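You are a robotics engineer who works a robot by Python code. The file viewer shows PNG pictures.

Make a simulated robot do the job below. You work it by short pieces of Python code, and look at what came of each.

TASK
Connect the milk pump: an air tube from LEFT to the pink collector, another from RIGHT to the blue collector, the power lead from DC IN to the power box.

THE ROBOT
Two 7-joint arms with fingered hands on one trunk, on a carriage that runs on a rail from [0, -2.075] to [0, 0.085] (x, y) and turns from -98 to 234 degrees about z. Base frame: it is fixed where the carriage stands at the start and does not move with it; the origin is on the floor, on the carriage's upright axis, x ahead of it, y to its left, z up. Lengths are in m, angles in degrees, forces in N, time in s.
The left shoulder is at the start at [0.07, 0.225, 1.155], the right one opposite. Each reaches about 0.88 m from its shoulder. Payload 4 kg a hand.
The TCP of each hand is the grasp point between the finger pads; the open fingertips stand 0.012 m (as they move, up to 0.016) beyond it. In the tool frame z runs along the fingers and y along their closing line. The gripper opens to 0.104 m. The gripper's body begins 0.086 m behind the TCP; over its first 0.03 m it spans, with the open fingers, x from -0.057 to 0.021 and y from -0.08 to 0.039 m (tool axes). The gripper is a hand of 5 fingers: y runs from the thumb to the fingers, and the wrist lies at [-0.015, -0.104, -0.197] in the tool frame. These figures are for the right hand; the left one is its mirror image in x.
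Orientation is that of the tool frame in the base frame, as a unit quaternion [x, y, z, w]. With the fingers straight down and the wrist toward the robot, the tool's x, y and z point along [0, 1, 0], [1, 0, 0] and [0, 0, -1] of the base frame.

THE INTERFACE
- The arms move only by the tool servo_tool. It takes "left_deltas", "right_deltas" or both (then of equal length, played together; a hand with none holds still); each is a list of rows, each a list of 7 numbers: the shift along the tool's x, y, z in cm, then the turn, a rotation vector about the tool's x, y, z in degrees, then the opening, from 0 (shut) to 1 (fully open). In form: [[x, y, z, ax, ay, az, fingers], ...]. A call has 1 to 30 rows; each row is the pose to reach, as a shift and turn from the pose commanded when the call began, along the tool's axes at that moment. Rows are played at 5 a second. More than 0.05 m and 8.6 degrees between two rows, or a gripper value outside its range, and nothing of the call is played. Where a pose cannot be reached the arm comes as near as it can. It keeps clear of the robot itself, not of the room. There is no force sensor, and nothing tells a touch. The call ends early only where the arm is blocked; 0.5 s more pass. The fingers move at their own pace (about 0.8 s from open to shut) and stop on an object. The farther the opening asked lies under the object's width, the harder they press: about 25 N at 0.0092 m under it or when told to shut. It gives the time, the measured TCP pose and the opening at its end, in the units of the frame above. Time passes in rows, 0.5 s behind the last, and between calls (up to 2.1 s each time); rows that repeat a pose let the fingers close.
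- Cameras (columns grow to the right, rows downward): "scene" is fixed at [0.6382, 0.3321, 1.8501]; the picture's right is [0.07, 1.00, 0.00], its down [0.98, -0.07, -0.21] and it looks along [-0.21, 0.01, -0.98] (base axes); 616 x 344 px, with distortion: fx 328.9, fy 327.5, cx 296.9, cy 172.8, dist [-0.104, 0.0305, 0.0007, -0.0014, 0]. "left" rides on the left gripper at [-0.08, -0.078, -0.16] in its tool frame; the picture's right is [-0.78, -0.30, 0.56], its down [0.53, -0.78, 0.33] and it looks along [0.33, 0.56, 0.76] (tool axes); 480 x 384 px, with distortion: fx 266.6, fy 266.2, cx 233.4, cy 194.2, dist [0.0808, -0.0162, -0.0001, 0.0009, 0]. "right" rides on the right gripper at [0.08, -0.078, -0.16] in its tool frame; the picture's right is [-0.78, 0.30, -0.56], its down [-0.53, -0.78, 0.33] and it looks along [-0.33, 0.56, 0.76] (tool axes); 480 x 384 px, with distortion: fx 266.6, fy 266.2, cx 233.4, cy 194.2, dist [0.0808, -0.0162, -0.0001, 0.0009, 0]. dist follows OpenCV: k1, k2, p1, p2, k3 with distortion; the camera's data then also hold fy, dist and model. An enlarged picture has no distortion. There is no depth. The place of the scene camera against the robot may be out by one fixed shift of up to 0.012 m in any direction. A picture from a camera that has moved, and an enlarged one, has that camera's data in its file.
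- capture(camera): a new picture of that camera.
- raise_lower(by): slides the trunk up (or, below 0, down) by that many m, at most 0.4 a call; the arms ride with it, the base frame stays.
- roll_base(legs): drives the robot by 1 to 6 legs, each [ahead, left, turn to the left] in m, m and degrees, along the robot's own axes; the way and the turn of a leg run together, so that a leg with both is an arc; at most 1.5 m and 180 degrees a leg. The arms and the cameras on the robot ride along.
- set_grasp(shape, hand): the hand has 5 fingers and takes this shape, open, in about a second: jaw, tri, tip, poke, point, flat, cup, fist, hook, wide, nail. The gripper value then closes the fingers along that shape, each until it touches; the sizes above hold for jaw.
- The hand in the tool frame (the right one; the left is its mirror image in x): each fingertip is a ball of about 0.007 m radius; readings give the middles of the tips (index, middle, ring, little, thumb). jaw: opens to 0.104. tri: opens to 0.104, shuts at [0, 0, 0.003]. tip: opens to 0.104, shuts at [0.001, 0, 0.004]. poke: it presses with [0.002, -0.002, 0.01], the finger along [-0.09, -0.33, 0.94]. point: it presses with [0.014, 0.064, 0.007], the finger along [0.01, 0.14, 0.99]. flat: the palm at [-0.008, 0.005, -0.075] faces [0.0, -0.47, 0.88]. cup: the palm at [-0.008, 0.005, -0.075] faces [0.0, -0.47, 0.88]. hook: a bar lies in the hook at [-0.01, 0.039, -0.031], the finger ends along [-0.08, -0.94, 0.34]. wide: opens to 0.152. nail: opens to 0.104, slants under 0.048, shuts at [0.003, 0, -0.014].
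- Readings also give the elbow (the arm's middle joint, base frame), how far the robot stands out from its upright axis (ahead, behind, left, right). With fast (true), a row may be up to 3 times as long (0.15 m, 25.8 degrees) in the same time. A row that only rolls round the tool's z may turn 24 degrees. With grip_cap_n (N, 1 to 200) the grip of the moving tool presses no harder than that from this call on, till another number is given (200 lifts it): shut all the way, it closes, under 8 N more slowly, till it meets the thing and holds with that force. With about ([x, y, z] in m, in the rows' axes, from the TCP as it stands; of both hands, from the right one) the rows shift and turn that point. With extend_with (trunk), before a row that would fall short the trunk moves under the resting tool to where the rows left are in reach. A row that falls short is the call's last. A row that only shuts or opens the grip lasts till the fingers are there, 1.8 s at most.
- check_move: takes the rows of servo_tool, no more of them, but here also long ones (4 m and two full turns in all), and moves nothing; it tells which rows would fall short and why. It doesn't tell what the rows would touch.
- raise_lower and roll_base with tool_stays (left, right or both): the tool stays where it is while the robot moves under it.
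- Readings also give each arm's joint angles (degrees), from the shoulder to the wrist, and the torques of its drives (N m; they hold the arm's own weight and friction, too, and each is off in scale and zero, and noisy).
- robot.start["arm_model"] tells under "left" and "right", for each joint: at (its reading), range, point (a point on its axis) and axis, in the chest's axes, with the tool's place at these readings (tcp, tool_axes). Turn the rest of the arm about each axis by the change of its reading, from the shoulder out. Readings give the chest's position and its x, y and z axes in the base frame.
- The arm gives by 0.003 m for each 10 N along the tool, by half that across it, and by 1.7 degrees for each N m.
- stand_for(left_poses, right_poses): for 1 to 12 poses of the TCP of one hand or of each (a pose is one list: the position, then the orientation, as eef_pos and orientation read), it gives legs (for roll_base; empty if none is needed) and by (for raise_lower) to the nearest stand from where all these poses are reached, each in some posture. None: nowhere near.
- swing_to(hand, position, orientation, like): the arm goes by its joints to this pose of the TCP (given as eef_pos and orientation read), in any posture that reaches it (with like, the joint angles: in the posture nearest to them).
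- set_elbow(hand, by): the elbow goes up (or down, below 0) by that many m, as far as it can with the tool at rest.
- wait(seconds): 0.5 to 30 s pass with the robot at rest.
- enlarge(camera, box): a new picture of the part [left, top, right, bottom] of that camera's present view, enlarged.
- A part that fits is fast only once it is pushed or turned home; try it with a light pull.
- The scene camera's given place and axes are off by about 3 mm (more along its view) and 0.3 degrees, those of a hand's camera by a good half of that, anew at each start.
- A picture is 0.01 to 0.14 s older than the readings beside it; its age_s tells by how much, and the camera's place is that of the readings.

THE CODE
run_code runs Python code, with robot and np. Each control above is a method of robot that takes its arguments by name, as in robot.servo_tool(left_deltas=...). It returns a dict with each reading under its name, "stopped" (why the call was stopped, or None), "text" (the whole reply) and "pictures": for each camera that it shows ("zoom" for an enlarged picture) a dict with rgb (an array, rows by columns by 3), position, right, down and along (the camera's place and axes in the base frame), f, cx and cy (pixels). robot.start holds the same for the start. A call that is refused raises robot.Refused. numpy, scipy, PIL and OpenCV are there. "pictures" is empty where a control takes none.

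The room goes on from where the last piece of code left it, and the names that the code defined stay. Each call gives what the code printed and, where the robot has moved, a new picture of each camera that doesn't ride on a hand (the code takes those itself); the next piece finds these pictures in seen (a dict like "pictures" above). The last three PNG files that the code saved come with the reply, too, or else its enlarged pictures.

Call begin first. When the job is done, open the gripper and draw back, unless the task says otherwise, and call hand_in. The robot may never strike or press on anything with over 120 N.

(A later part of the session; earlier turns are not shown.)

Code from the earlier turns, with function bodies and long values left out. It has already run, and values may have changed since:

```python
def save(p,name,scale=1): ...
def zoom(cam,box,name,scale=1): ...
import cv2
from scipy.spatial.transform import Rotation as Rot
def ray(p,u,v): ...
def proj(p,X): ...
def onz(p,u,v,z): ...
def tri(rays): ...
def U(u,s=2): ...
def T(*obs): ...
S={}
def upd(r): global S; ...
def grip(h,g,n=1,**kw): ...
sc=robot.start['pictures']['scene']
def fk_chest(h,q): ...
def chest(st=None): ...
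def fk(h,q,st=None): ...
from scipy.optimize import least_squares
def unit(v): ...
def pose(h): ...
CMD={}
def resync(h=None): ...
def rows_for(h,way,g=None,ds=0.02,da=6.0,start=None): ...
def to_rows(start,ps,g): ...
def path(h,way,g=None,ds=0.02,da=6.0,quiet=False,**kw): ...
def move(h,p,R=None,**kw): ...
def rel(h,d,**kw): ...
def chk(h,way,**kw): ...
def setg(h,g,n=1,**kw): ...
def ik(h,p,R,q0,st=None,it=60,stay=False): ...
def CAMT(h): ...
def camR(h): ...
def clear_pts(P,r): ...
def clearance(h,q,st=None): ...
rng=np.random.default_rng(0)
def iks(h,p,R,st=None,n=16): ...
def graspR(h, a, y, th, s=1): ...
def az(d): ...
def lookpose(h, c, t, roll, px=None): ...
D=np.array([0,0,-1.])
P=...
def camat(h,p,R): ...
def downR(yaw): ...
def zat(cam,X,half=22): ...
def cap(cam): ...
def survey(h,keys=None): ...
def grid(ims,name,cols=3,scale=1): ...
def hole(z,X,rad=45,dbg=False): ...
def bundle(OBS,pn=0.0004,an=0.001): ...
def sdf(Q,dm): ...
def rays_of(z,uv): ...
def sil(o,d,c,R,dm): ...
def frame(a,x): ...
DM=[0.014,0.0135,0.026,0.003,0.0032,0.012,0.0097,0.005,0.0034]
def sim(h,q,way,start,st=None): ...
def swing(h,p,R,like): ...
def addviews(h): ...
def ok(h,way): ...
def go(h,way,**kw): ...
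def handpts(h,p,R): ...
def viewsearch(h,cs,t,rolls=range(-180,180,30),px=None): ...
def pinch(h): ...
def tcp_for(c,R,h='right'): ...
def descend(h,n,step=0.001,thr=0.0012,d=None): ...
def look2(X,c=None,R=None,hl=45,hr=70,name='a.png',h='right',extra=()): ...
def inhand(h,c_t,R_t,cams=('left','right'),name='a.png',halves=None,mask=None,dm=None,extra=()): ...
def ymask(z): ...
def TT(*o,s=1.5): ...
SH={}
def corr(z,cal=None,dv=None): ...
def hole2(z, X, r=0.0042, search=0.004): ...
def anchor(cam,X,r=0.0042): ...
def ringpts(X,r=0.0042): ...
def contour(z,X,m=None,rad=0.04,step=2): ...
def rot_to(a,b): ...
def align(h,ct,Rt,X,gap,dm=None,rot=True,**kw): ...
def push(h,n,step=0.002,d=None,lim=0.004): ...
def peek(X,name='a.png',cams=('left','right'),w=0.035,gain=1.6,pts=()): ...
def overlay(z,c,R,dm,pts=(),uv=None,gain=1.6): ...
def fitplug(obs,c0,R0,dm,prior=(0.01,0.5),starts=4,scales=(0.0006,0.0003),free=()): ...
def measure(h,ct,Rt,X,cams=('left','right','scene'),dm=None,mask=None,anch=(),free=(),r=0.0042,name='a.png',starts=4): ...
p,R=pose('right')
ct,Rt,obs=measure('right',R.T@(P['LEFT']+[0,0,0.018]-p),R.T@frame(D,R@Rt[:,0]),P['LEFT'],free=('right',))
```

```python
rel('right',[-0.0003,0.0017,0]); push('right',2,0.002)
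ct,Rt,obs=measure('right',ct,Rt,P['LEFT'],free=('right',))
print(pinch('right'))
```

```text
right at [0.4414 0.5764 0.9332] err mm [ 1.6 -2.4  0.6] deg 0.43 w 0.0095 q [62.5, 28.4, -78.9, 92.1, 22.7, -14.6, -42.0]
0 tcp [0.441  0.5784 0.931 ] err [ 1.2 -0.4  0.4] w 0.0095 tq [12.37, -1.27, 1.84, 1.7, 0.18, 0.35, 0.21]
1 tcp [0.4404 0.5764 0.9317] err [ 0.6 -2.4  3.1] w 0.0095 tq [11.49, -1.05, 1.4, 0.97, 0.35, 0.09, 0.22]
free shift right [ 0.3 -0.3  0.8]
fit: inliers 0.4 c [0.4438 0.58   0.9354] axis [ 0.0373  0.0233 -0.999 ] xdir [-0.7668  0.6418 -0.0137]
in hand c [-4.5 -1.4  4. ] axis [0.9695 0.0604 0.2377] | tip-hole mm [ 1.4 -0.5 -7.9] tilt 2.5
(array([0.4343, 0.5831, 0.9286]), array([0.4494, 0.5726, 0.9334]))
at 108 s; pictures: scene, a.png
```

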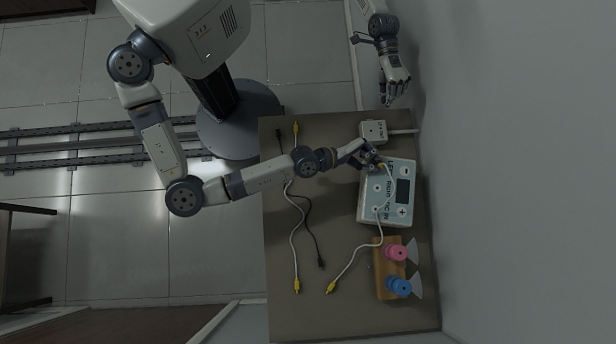

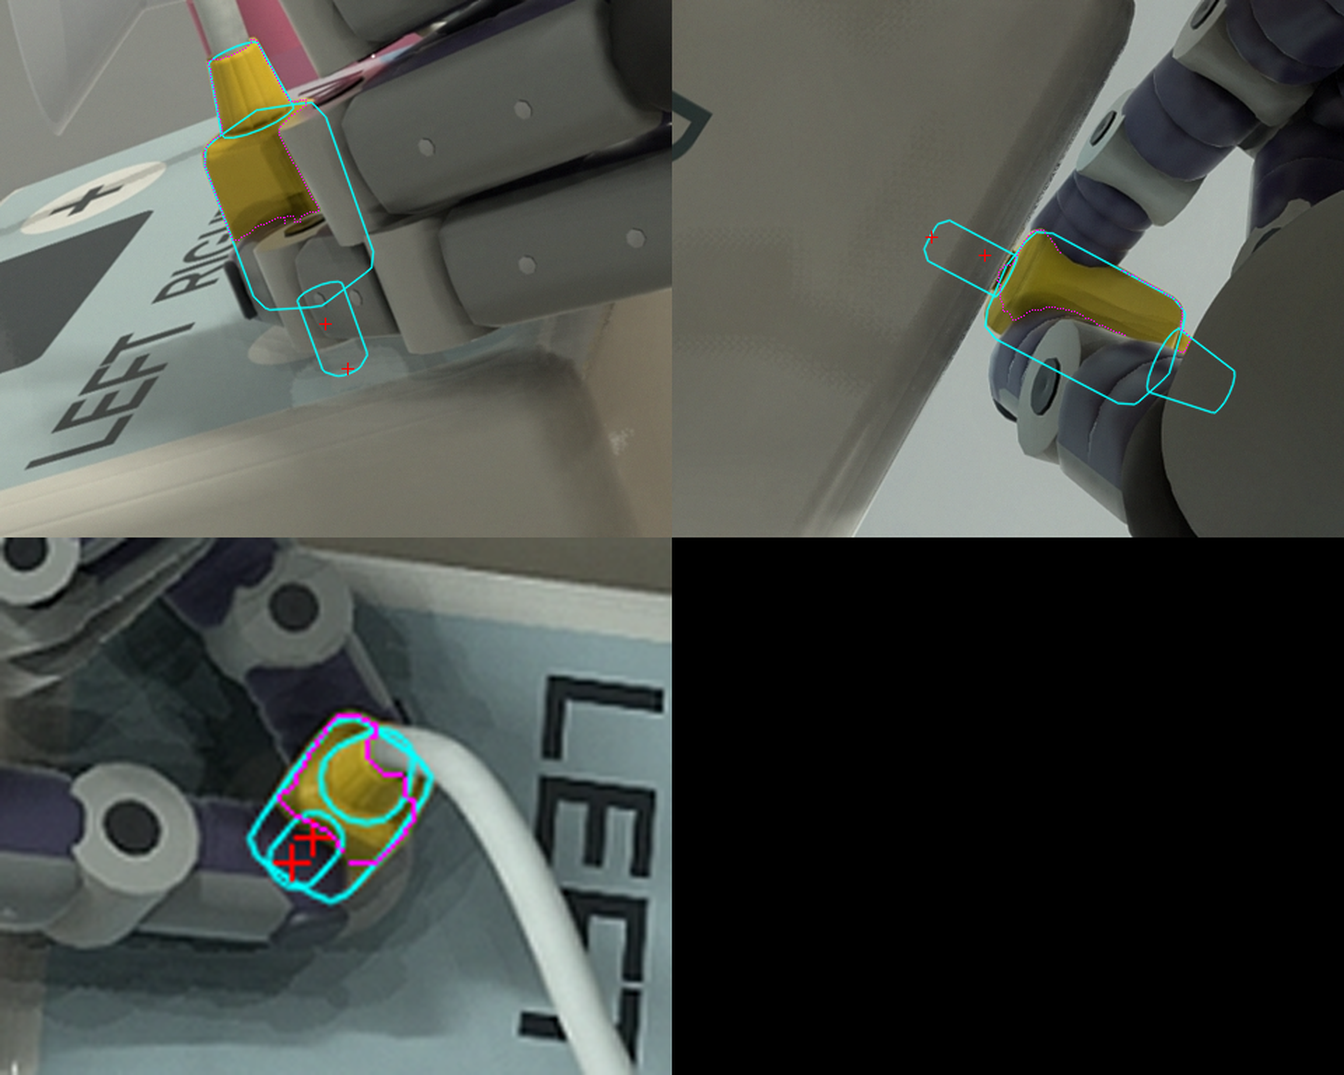

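```python
rel('right',[0,0,0.003]); setg('right',0.27,2)
Rg=graspR('right',D,az(141),28)
move('right',tcp_for(P['LEFT']+[0,0,0.023],Rg),Rg,ds=0.004,da=3)
p,R=pose('right')
ct,Rt,obs=measure('right',R.T@(P['LEFT']+[0,0,0.017]-p),R.T@frame(D,az(140)),P['LEFT'],free=('right',))
print(pinch('right'))
```

```text
right at [0.4409 0.5767 0.9321] err mm [ 1.1 -2.1  0.5] deg 0.56 w 0.0095 q [62.4, 28.3, -78.8, 91.9, 22.5, -14.4, -42.0]
right width 0.0266 [[-0.0003, 0.0206, 0.0038], [0.0003, -0.0226, 0.0026]]
right at [0.4433 0.5797 0.9425] err mm [ 1.7  0.2 -0.8] deg 0.4 w 0.0261 q [69.1, 25.7, -79.1, 92.7, 36.6, -30.3, -34.5]
free shift right [ 0.7 -0.4  0.3]
fit: inliers 0.49 c [0.4438 0.5812 0.9362] axis [ 0.0008  0.0033 -1.    ] xdir [-0.8375  0.5465  0.0011]
in hand c [4.8 0.5 4.3] axis [0.8807 0.0073 0.4737] | tip-hole mm [ 0.5  0.2 -7.1] tilt 0.2
(array([0.4294, 0.5953, 0.9409]), array([0.4623, 0.5672, 0.9411]))
at 112 s; pictures: scene, a.png
```

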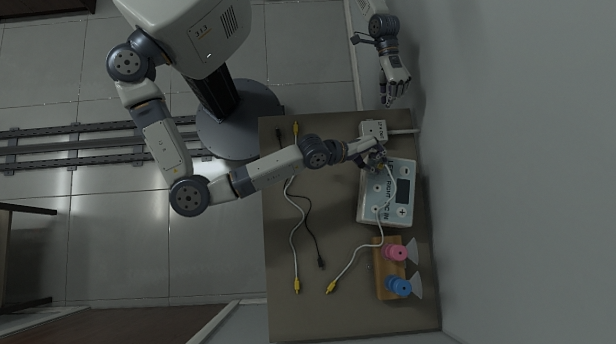

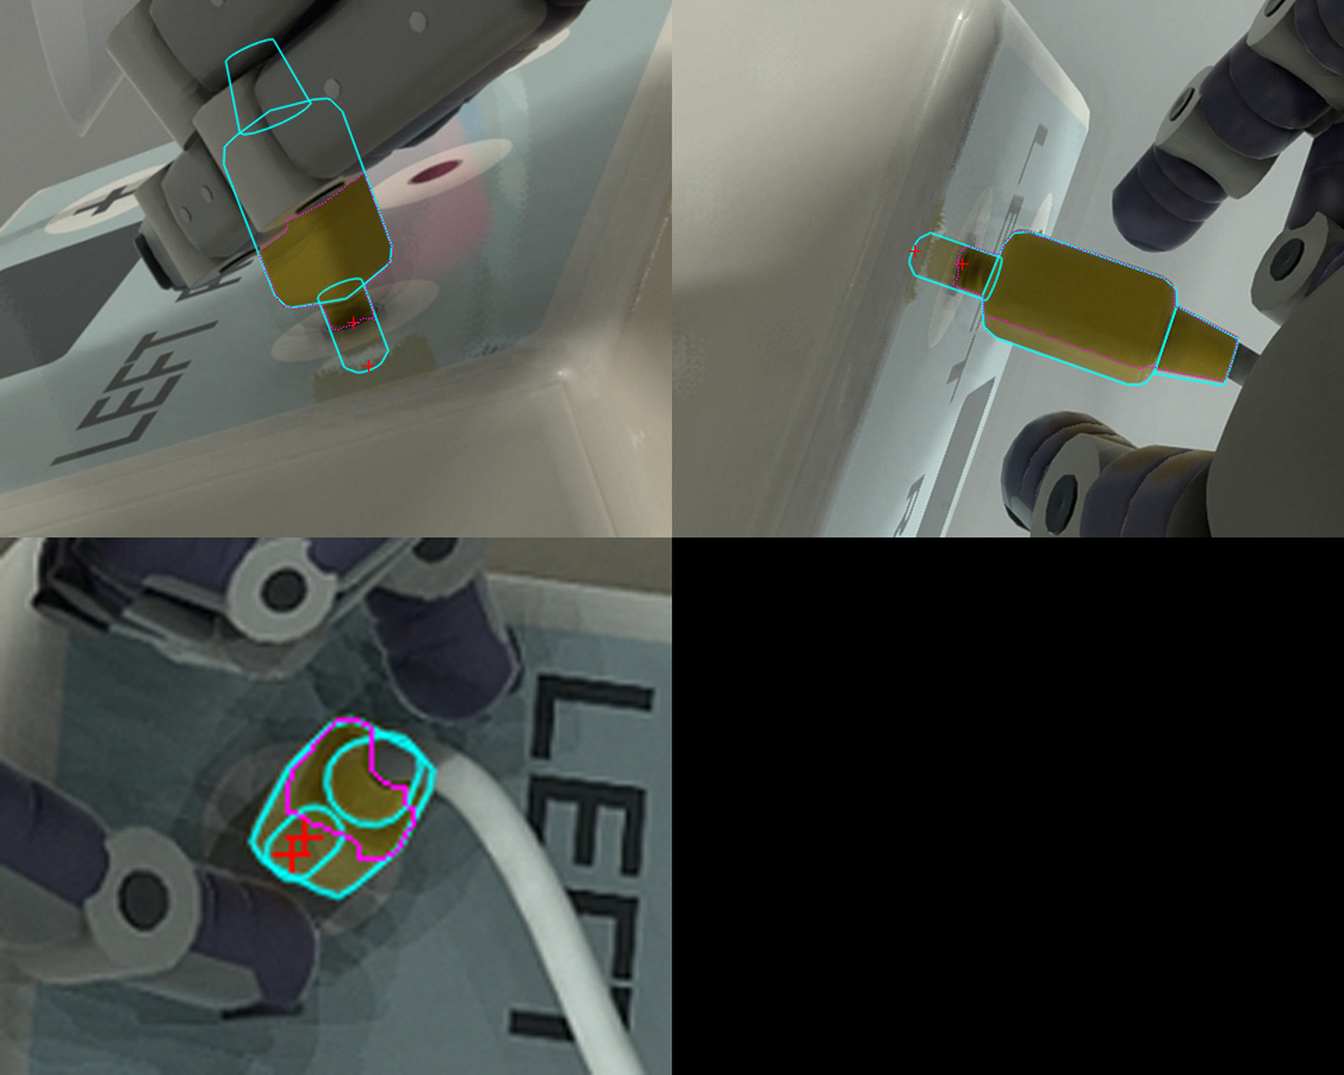

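```python
rel('right',[-0.0015,0,0.0005]); setg('right',0.17); setg('right',0.0,6,grip_cap_n=200)
print(S['right_joint torques'],pinch('right'))
push('right',5,0.002,lim=0.006)
p,R=pose('right')
ct,Rt,obs=measure('right',R.T@(P['LEFT']+[0,0,0.015]-p),R.T@frame(D,az(143)),P['LEFT'],free=('right',))
print(pinch('right'))
```

```text
right at [0.4412 0.5797 0.9425] err mm [ 1.1  0.2 -1.3] deg 0.4 w 0.0261 q [69.0, 25.6, -79.0, 92.9, 36.1, -30.6, -34.2]
right width 0.0171 [[0.0003, 0.0115, 0.0027], [0.0002, -0.0126, 0.0015]]
right width 0.0147 [[0.0021, 0.0113, 0.0031], [0.0023, -0.0109, 0.0011]]
[16.58, -0.12, 4.78, 1.92, -0.3, 0.71, -0.04] (array([0.4337, 0.5873, 0.939 ]), array([0.4499, 0.572 , 0.9399]))
0 tcp [0.4413 0.5789 0.942 ] err [ 1.2 -0.6  0.2] w 0.0147 tq [14.93, -0.45, 4.12, 1.24, -0.19, 0.53, 0.03]
1 tcp [0.4409 0.5789 0.9422] err [ 0.8 -0.6  2.4] w 0.0147 tq [14.0, 0.96, 2.44, 1.13, 0.08, 0.23, 0.01]
2 tcp [0.4407 0.579  0.9417] err [ 0.6 -0.5  3.9] w 0.0147 tq [12.29, 0.11, 1.29, 0.03, 0.24, -0.23, 0.22]
3 tcp [0.4401 0.5797 0.9415] err [0.  0.2 5.7] w 0.0147 tq [10.83, 0.04, 0.52, -0.14, 0.49, -0.46, 0.18]
4 tcp [0.4398 0.5792 0.9412] err [-0.3 -0.3  7.4] w 0.0147 tq [9.65, 0.59, -0.33, -0.22, 0.72, -0.68, 0.34]
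free shift right [ 0.3 -0.3  0.1]
fit: inliers 0.33 c [0.4417 0.5809 0.9349] axis [ 0.0319 -0.1171 -0.9926] xdir [-0.8911  0.4464 -0.0813]
in hand c [ 4.4 -0.5  5.1] axis [ 0.9137 -0.0998  0.394 ] | tip-hole mm [-0.8 -3.1 -8.2] tilt 7.0
(array([0.4321, 0.5877, 0.9379]), array([0.4493, 0.573 , 0.942 ]))
at 119 s; pictures: scene, a.png
```

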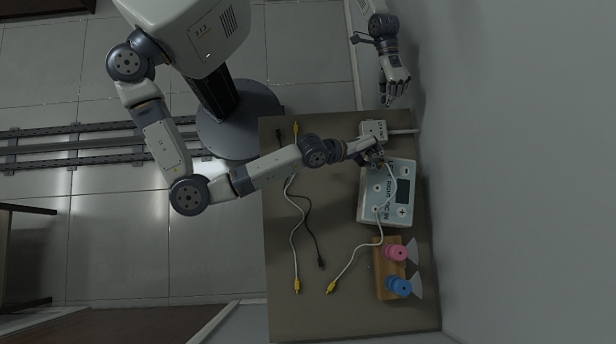

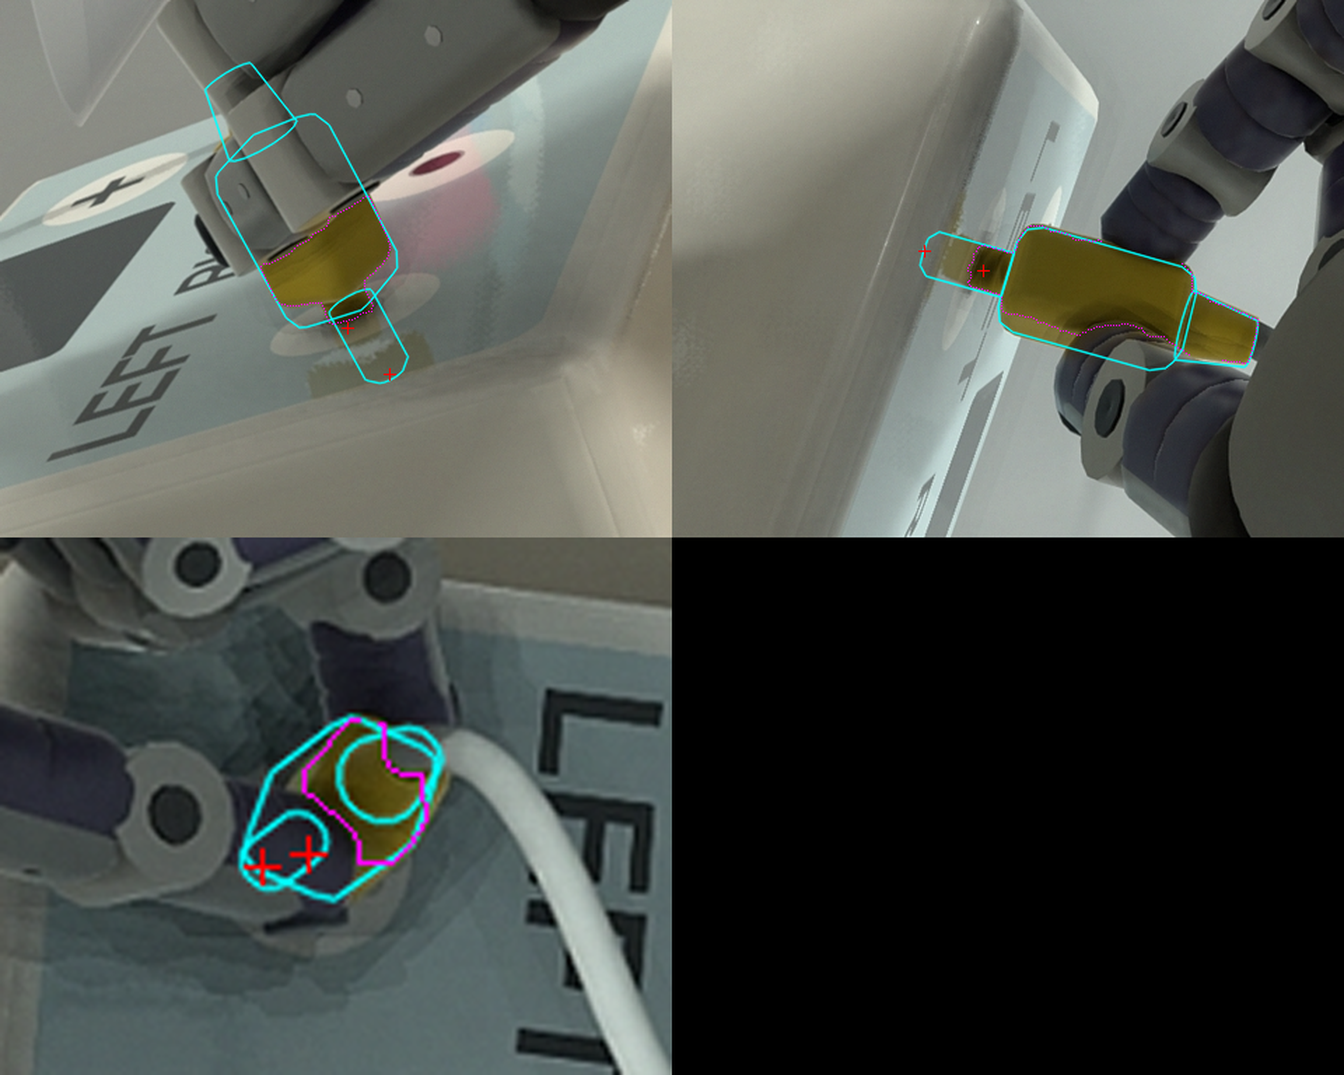

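```python
def force(h,base):
    p,R,pts,axs=fk(h,S[h+'_joint angles']); J=np.cross(axs,p-pts)
    w=1/np.array([0.8,0.8,0.5,0.4,0.15,0.12,0.08]); dt=np.array(S[h+'_joint torques'])-np.array(base)
    return np.linalg.lstsq(J*w[:,None],dt*w,rcond=None)[0]
base=[16.58, -0.12, 4.78, 1.92, -0.3, 0.71, -0.04]
print('force by the hand',force('right',base))
peek(P['LEFT']+[0,0,0.012],w=0.028,gain=2.2)
```

```text
force by the hand [ -0.1851   2.6042 -11.6588]
at 119 s; pictures: a.png
```

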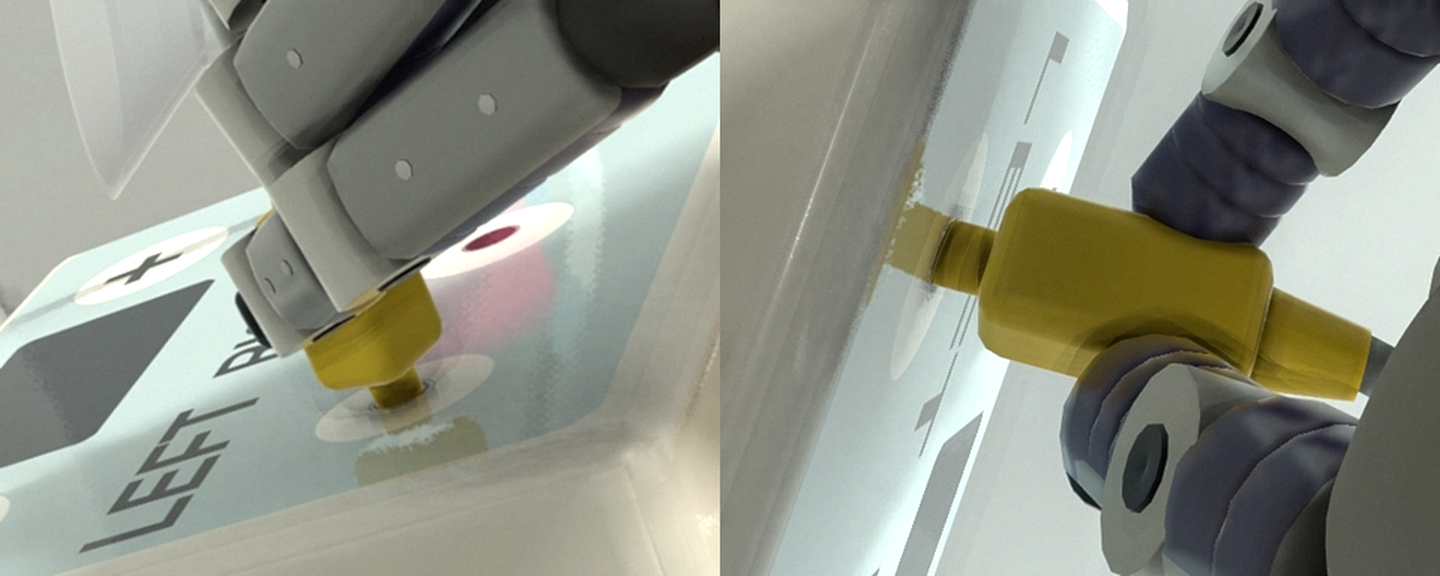

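```python
def seated(h,X,depth,xdir,cams=('left','right','scene'),free=None,dm=None,mask=None,name='a.png',tilt0=None):
    # fit of a plug whose axis passes through the hole: tilt, roll, depth
    dm=DM if dm is None else dm; free=(h,) if free is None else free
    L=dm[2]/2+dm[5]; c0=X+[0,0,L-depth]; R0=frame(D,xdir); obs=[]
    for cam in cams:
        dist=np.linalg.norm(c0-(sc['position'] if cam=='scene' else camat(cam,*pose(cam))['position']))
        z=zat(cam,c0-[0,0,0.003],max(29,266*0.035/dist)); z['shift']=SH.get(cam)
        uv=contour(z,c0,None if mask is None else mask(z),step=1 if cam=='scene' else 2)
        if len(uv):
            o,d=rays_of(z,uv); t=d@(X-o); k=(o+d*t[:,None])[:,2]>X[2]+0.002 if cam!='scene' else np.ones(len(uv),bool); uv=uv[k]
        obs.append((z,uv))
    ob=[o for o in obs if len(o[1])]
    rs=[rays_of(z,uv) for z,uv in ob]; fr=[i for i,o in enumerate(ob) if o[0]['cam'] in free]
    def un(x):
        R=Rot.from_rotvec(x[3:6]*50).as_matrix()@R0; return X+[x[0],x[1],0]-R[:,2]*(L-depth-x[2]),R
    def f(x,s):
        c,R=un(x); r=np.concatenate([sil(o+(x[6+3*fr.index(i):][:3] if i in fr else 0),d,c,R,dm) for i,(o,d) in enumerate(rs)])
        if s is None: return r
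        r=np.where(r<0,r/np.sqrt(1+(r/s)**2),np.sign(r)*2*s*np.sqrt(np.log1p((r/(2*s))**2)))
        return np.r_[r,x[:2]*4,x[2]*0.1,x[3:6]*0.1,x[6:]*1.0]
    best=None
    for k in range(5):
        x=np.zeros(6+3*len(fr))
        if k>1: x[3:6]=(rng.normal(0,0.04,3)+D*rng.normal(0,0.25))/50; x[2]=rng.normal(0,0.0015)
        for s_ in ((0.002,0.001) if k==1 else ())+(0.0006,0.0003):
            s=least_squares(f,x,args=(s_,),x_scale=0.001,max_nfev=15); x=s.x
        if best is None or s.cost<best[0]: best=(s.cost,x)
    x=best[1]; c,R=un(x); r=f(x,None)
    for j,i in enumerate(fr):
        z=ob[i][0]; z['shift']=(z.get('shift') if z.get('shift') is not None else 0)+x[6+3*j:][:3]
    ims=[]
    for z,uv in obs:
        im=overlay(z,c,R,dm,[X],uv,gain=2)
        if z['cam']=='scene':
            u,v=proj(corr(z),c); u=int(np.clip(u,80,536)); v=int(np.clip(v,64,282)); im=cv2.resize(im[v-64:v+64,u-80:u+80],(480,384),interpolation=cv2.INTER_CUBIC)
        ims.append(im)
    ims+=[overlay(z,None,None,dm,gain=2) for z,uv in obs if z['cam']!='scene']
    grid(ims,name,cols=3)
    print('depth mm',round((depth+x[2])*1000,1),'centre off mm',np.round((c-X)[:2]*1000,1),'tilt',round(np.degrees(np.arccos(-R[2,2])),1),'xdir az',round(np.degrees(np.arctan2(R[1,0],R[0,0]))),'inl',round((np.abs(r)<0.0003).mean(),2))
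    return c,R,depth+x[2]
def push(h,n,step=0.002,d=None,lim=25):
    for i in range(n):
        rel(h,D*step if d is None else d,quiet=True); e=pose(h)[0]-CMD[h][0]; F=force(h,base)
        print(i,'tcp',pose(h)[0],'err',np.round(e*1000,1),'w',S[h+'_width'],'F',np.round(F,1))
        if np.linalg.norm(F)>lim: break
seated('right',P['LEFT'],0.008,az(150),name='a.png')
rel('right',[0,-0.002,0.005]); print(force('right',base))
seated('right',P['LEFT'],0.008,az(150),name='b.png');
```

```text
depth mm 8.1 centre off mm [-0.8  0.3] tilt 3.4 xdir az 142 inl 0.26
right at [0.4403 0.578  0.9424] err mm [0.2 0.5 3.6] deg 0.52 w 0.0147 q [68.4, 25.7, -78.7, 93.2, 35.4, -30.4, -34.1]
[-0.8064 -2.3513 -6.2198]
depth mm 6.9 centre off mm [-0.8  0.5] tilt 2.6 xdir az 150 inl 0.43
at 119 s; pictures: scene, a.png, b.png
```

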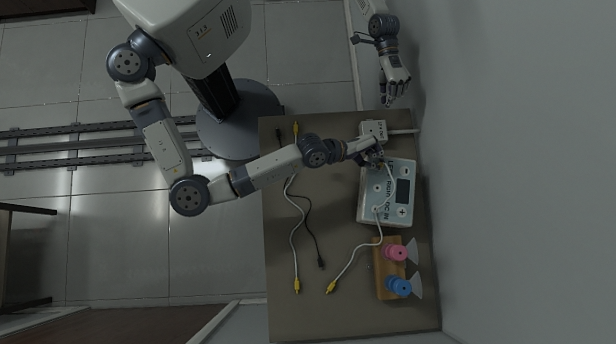

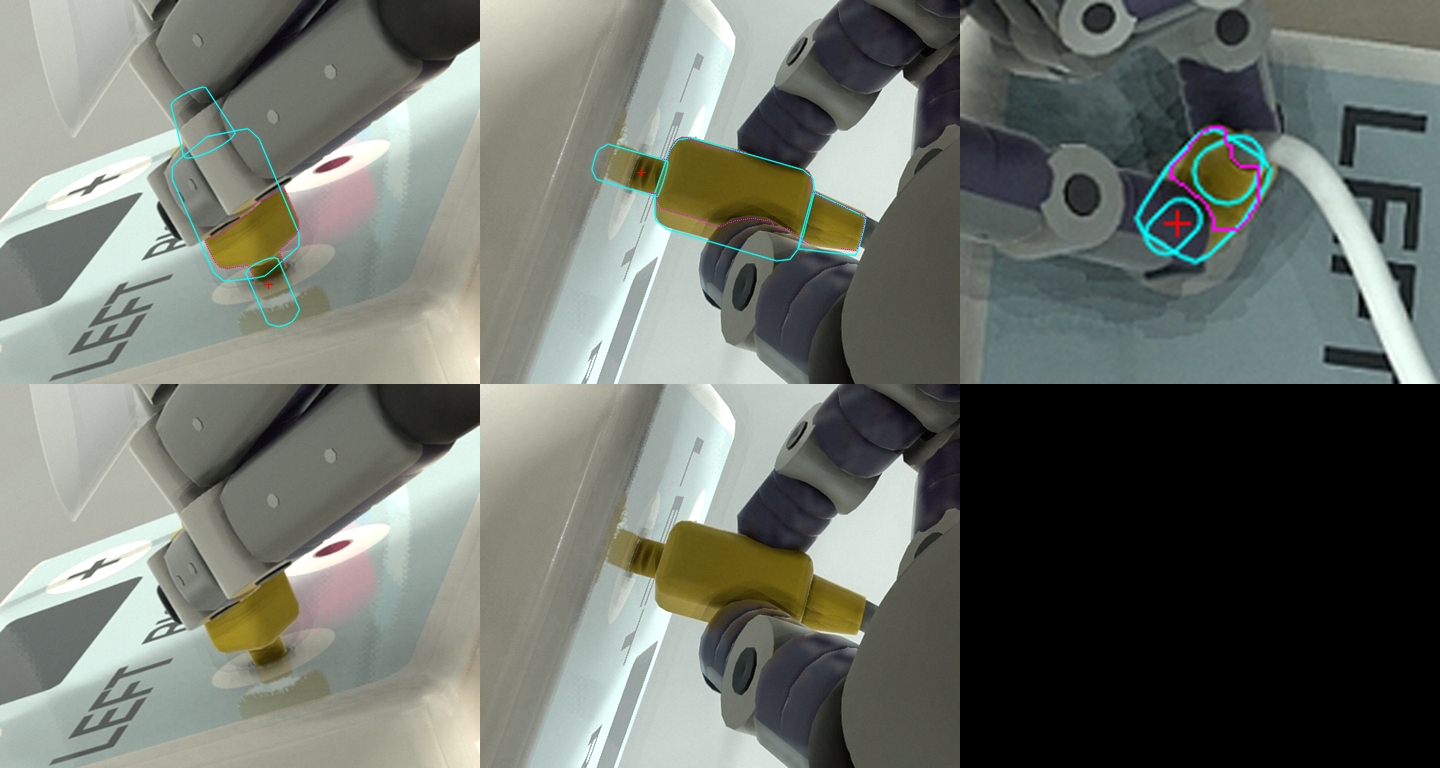

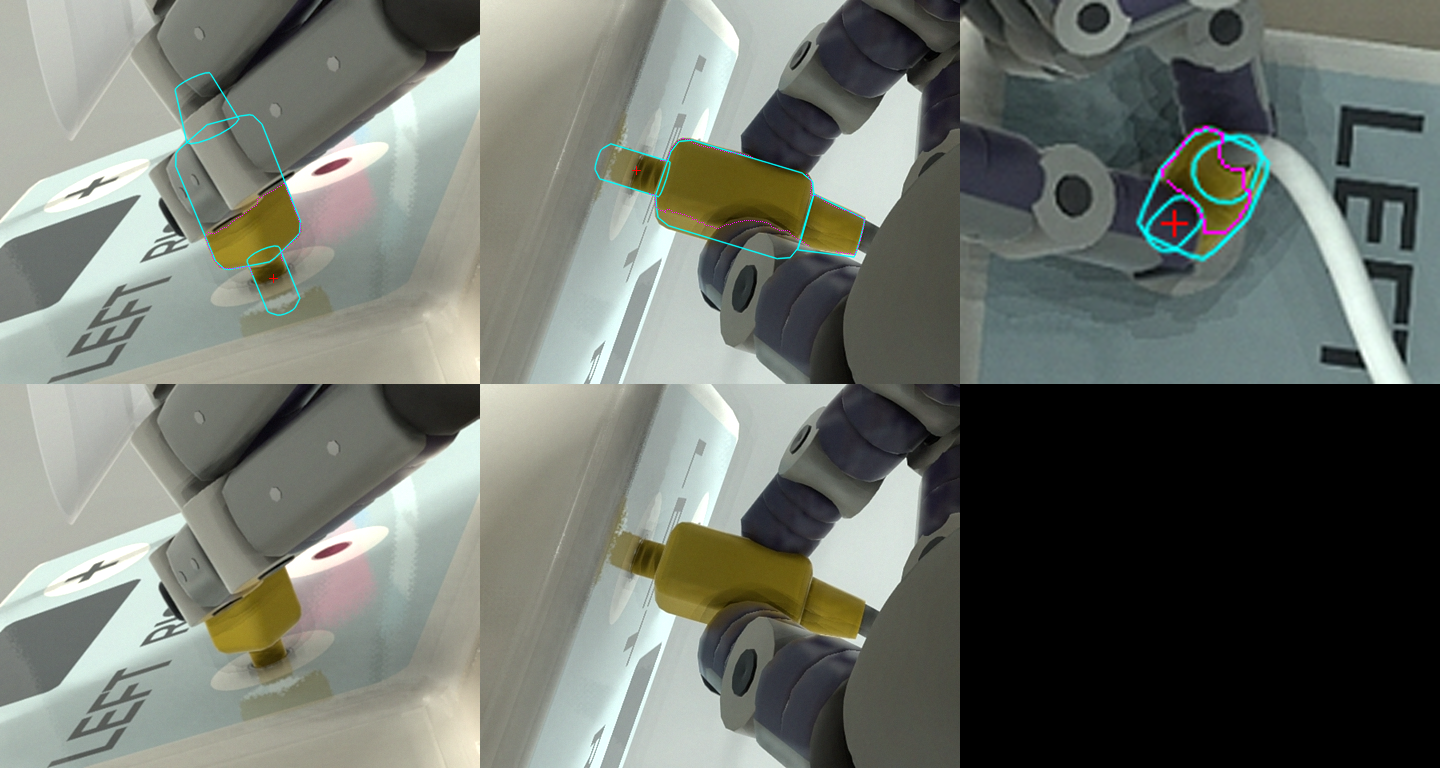

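```python
rel('right',[0.001,0,-0.003])
push('right',7,0.002,lim=24)
seated('right',P['LEFT'],0.010,az(148),name='a.png');
```

```text
right at [0.4404 0.5776 0.9419] err mm [-0.7  0.1  6.1] deg 0.75 w 0.0147 q [68.3, 25.8, -78.7, 93.0, 35.3, -29.9, -34.2]
0 tcp [0.4403 0.5779 0.941 ] err [-0.8  0.4  7.2] w 0.0147 F [  0.9   4.2 -12.5]
1 tcp [0.4394 0.5777 0.9406] err [-1.7  0.2  8.8] w 0.0147 F [ -0.    0.6 -13.7]
2 tcp [0.4425 0.5777 0.9372] err [1.4 0.2 7.4] w 0.0147 F [ -0.6   0.8 -12.2]
3 tcp [0.4424 0.5776 0.9368] err [1.3 0.1 9. ] w 0.0147 F [ -0.8   2.  -14.9]
4 tcp [0.4405 0.5796 0.9358] err [-0.6  2.1 10. ] w 0.0147 F [ -0.2   1.  -15.9]
5 tcp [0.4416 0.5779 0.9345] err [ 0.5  0.4 10.7] w 0.0147 F [ -1.4  -1.4 -15.4]
6 tcp [0.4403 0.5772 0.9335] err [-0.8 -0.3 11.7] w 0.0146 F [  0.1   1.4 -16.2]
depth mm 12.9 centre off mm [-0.3  0.2] tilt 2.1 xdir az 142 inl 0.35
at 123 s; pictures: scene, a.png
```

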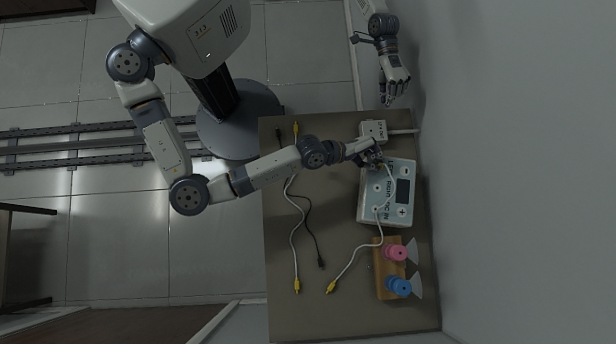

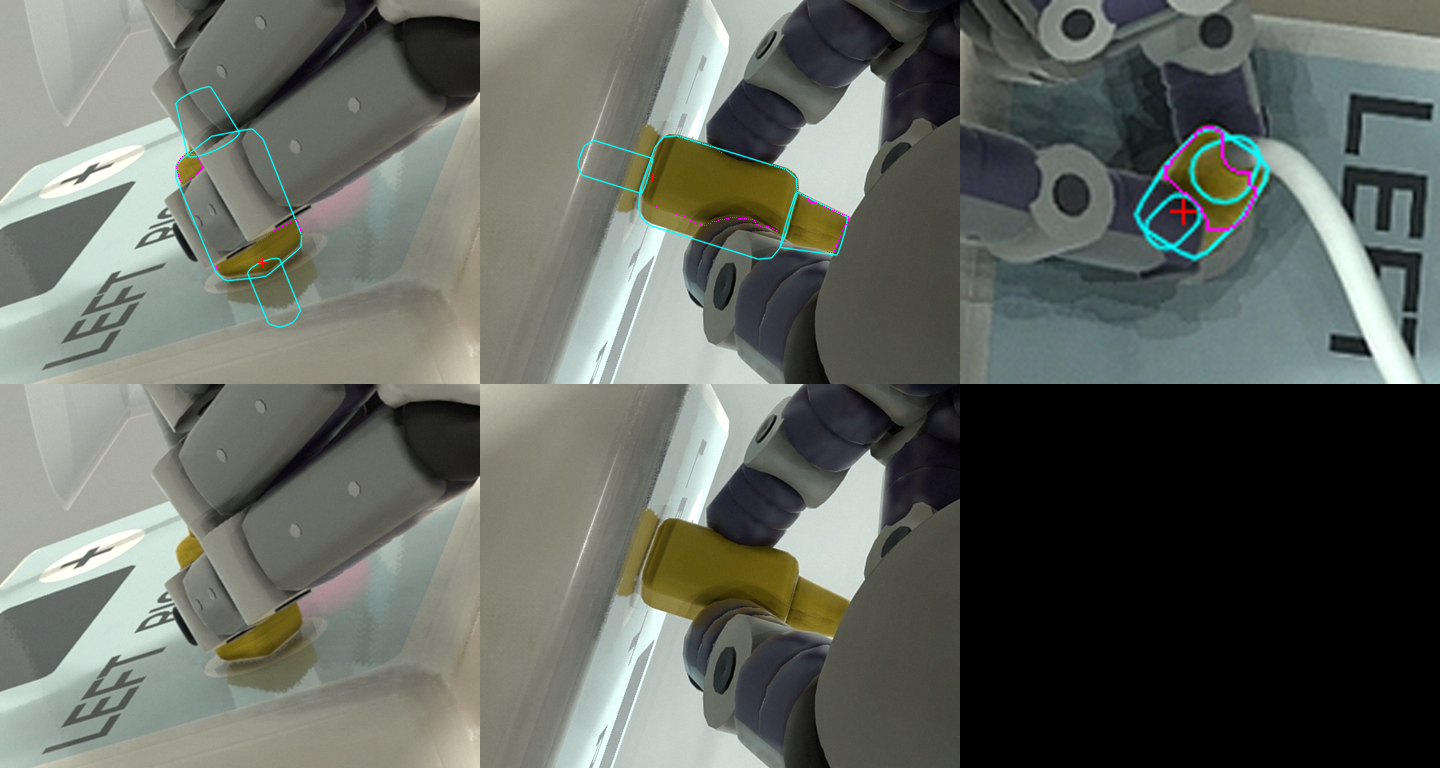

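```python
push('right',3,d=np.array([0,0,0.004]))
push('right',2,d=np.array([0,0,0.001]))
setg('right',0.3,2)
seated('right',P['LEFT'],0.012,az(145),name='a.png');
```

```text
0 tcp [0.4403 0.5774 0.9339] err [-0.8 -0.1  8.1] w 0.0148 F [ -0.7   0.8 -12.9]
1 tcp [0.4404 0.5761 0.9336] err [-0.7 -1.4  3.8] w 0.0148 F [-0.8 -0.7 -9.1]
2 tcp [0.4405 0.5772 0.9355] err [-0.6 -0.3  1.7] w 0.0148 F [ 0.3  1.1 -5.2]
0 tcp [0.4407 0.5774 0.9359] err [-0.4 -0.1  1.1] w 0.0148 F [-0.1 -0.8 -2.7]
1 tcp [0.4416 0.5775 0.9363] err [ 0.5 -0.   0.5] w 0.0148 F [-0.4 -2.1 -2.1]
right width 0.0311 [[-0.0001, 0.023, 0.0033], [-0.0005, -0.0239, 0.003]]
depth mm 12.3 centre off mm [ 0.3 -0.5] tilt 1.3 xdir az 143 inl 0.32
at 127 s; pictures: scene, a.png
```

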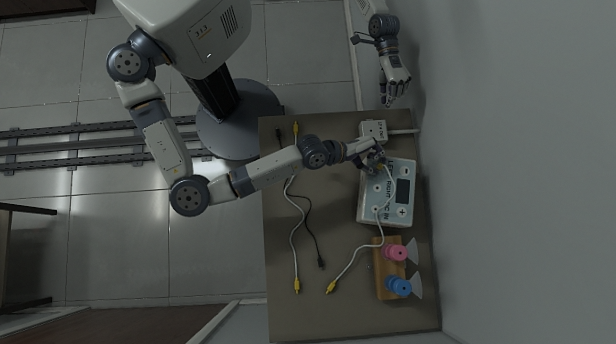

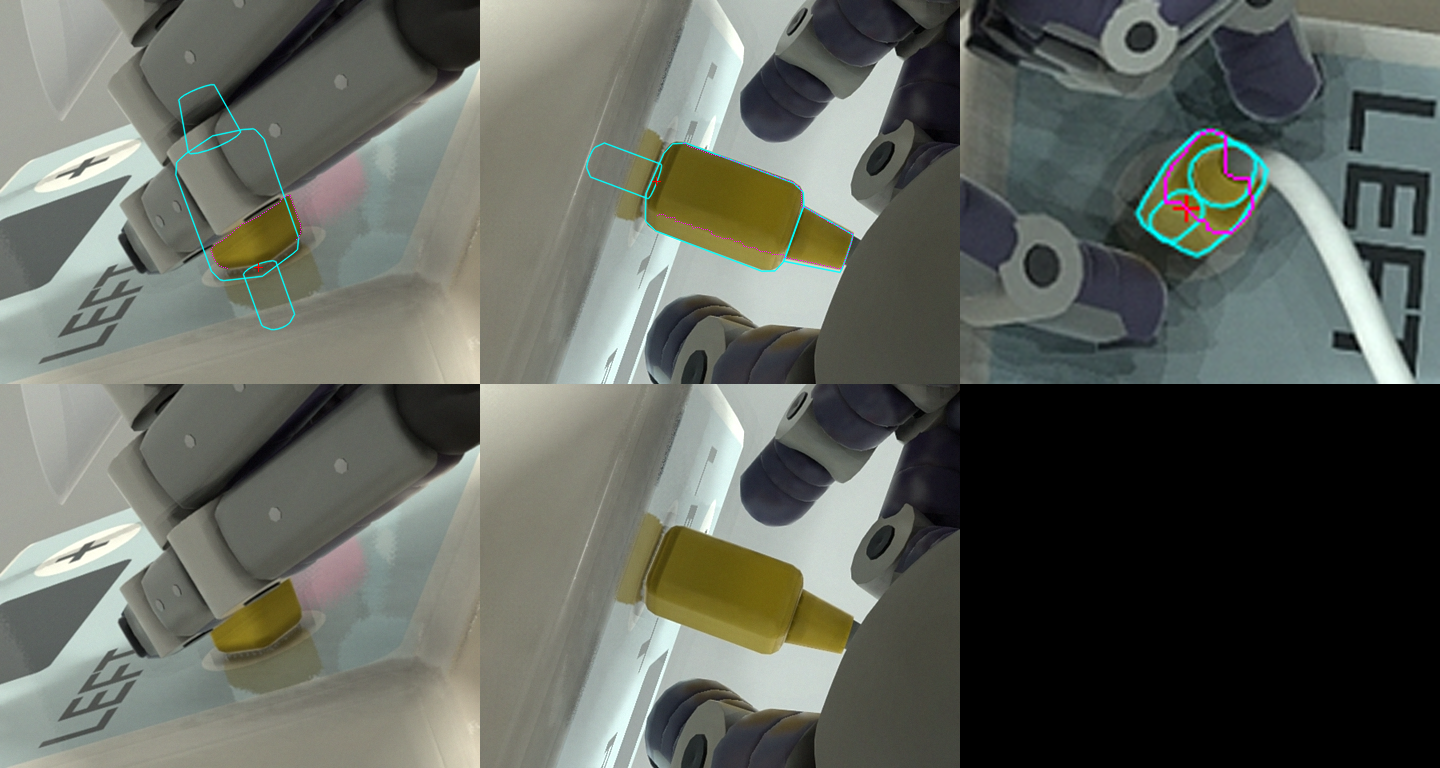

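```python
setg('right',0.17); setg('right',0.0,3)
push('right',3,d=np.array([0,0,0.0015]),lim=4)
seated('right',P['LEFT'],0.012,az(145),name='a.png')
rel('right',[0,0,-0.002]); setg('right',0.33,2)
p,R=CMD['right']; hdir=unit(R[:,2]*[1,1,0])
rel('right',-0.05*hdir+[0,0,0.012],ds=0.01); rel('right',-0.03*hdir+[0,0,0.05])
grid([cap('left'),cap('right')],'b.png',scale=1.5)
zoom('scene',[280,130,440,320],'c.png',2);
```

```text
right width 0.0172 [[-0.0005, 0.017, 0.0039], [0.0007, -0.0161, 0.0033]]
right width 0.0077 [[0.0009, 0.0126, 0.0039], [-0.0005, -0.0105, 0.0016]]
0 tcp [0.4426 0.5771 0.9344] err [ 1.5 -0.4 -2.9] w 0.0076 F [-0.  -2.3  3.4]
depth mm 12.0 centre off mm [ 0.  -0.1] tilt 0.4 xdir az 137 inl 0.38
right at [0.4428 0.5774 0.9344] err mm [ 1.7 -0.1 -0.9] deg 0.41 w 0.0076 q [68.1, 25.8, -79.0, 92.8, 35.5, -29.9, -34.3]
right width 0.0372 [[0.0018, 0.025, 0.0038], [-0.0005, -0.0251, 0.0032]]
right at [0.4109 0.5388 0.9456] err mm [ 1.3  0.1 -1.7] deg 0.52 w 0.0372 q [64.6, 29.6, -75.9, 104.9, 29.4, -37.5, -29.4]
right at [0.3928 0.5153 0.9963] err mm [ 2.1 -0.1 -1. ] deg 0.52 w 0.0372 q [68.3, 31.4, -73.7, 113.2, 32.5, -45.2, -27.2]
at 135 s; pictures: scene, a.png, b.png, c.png
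```

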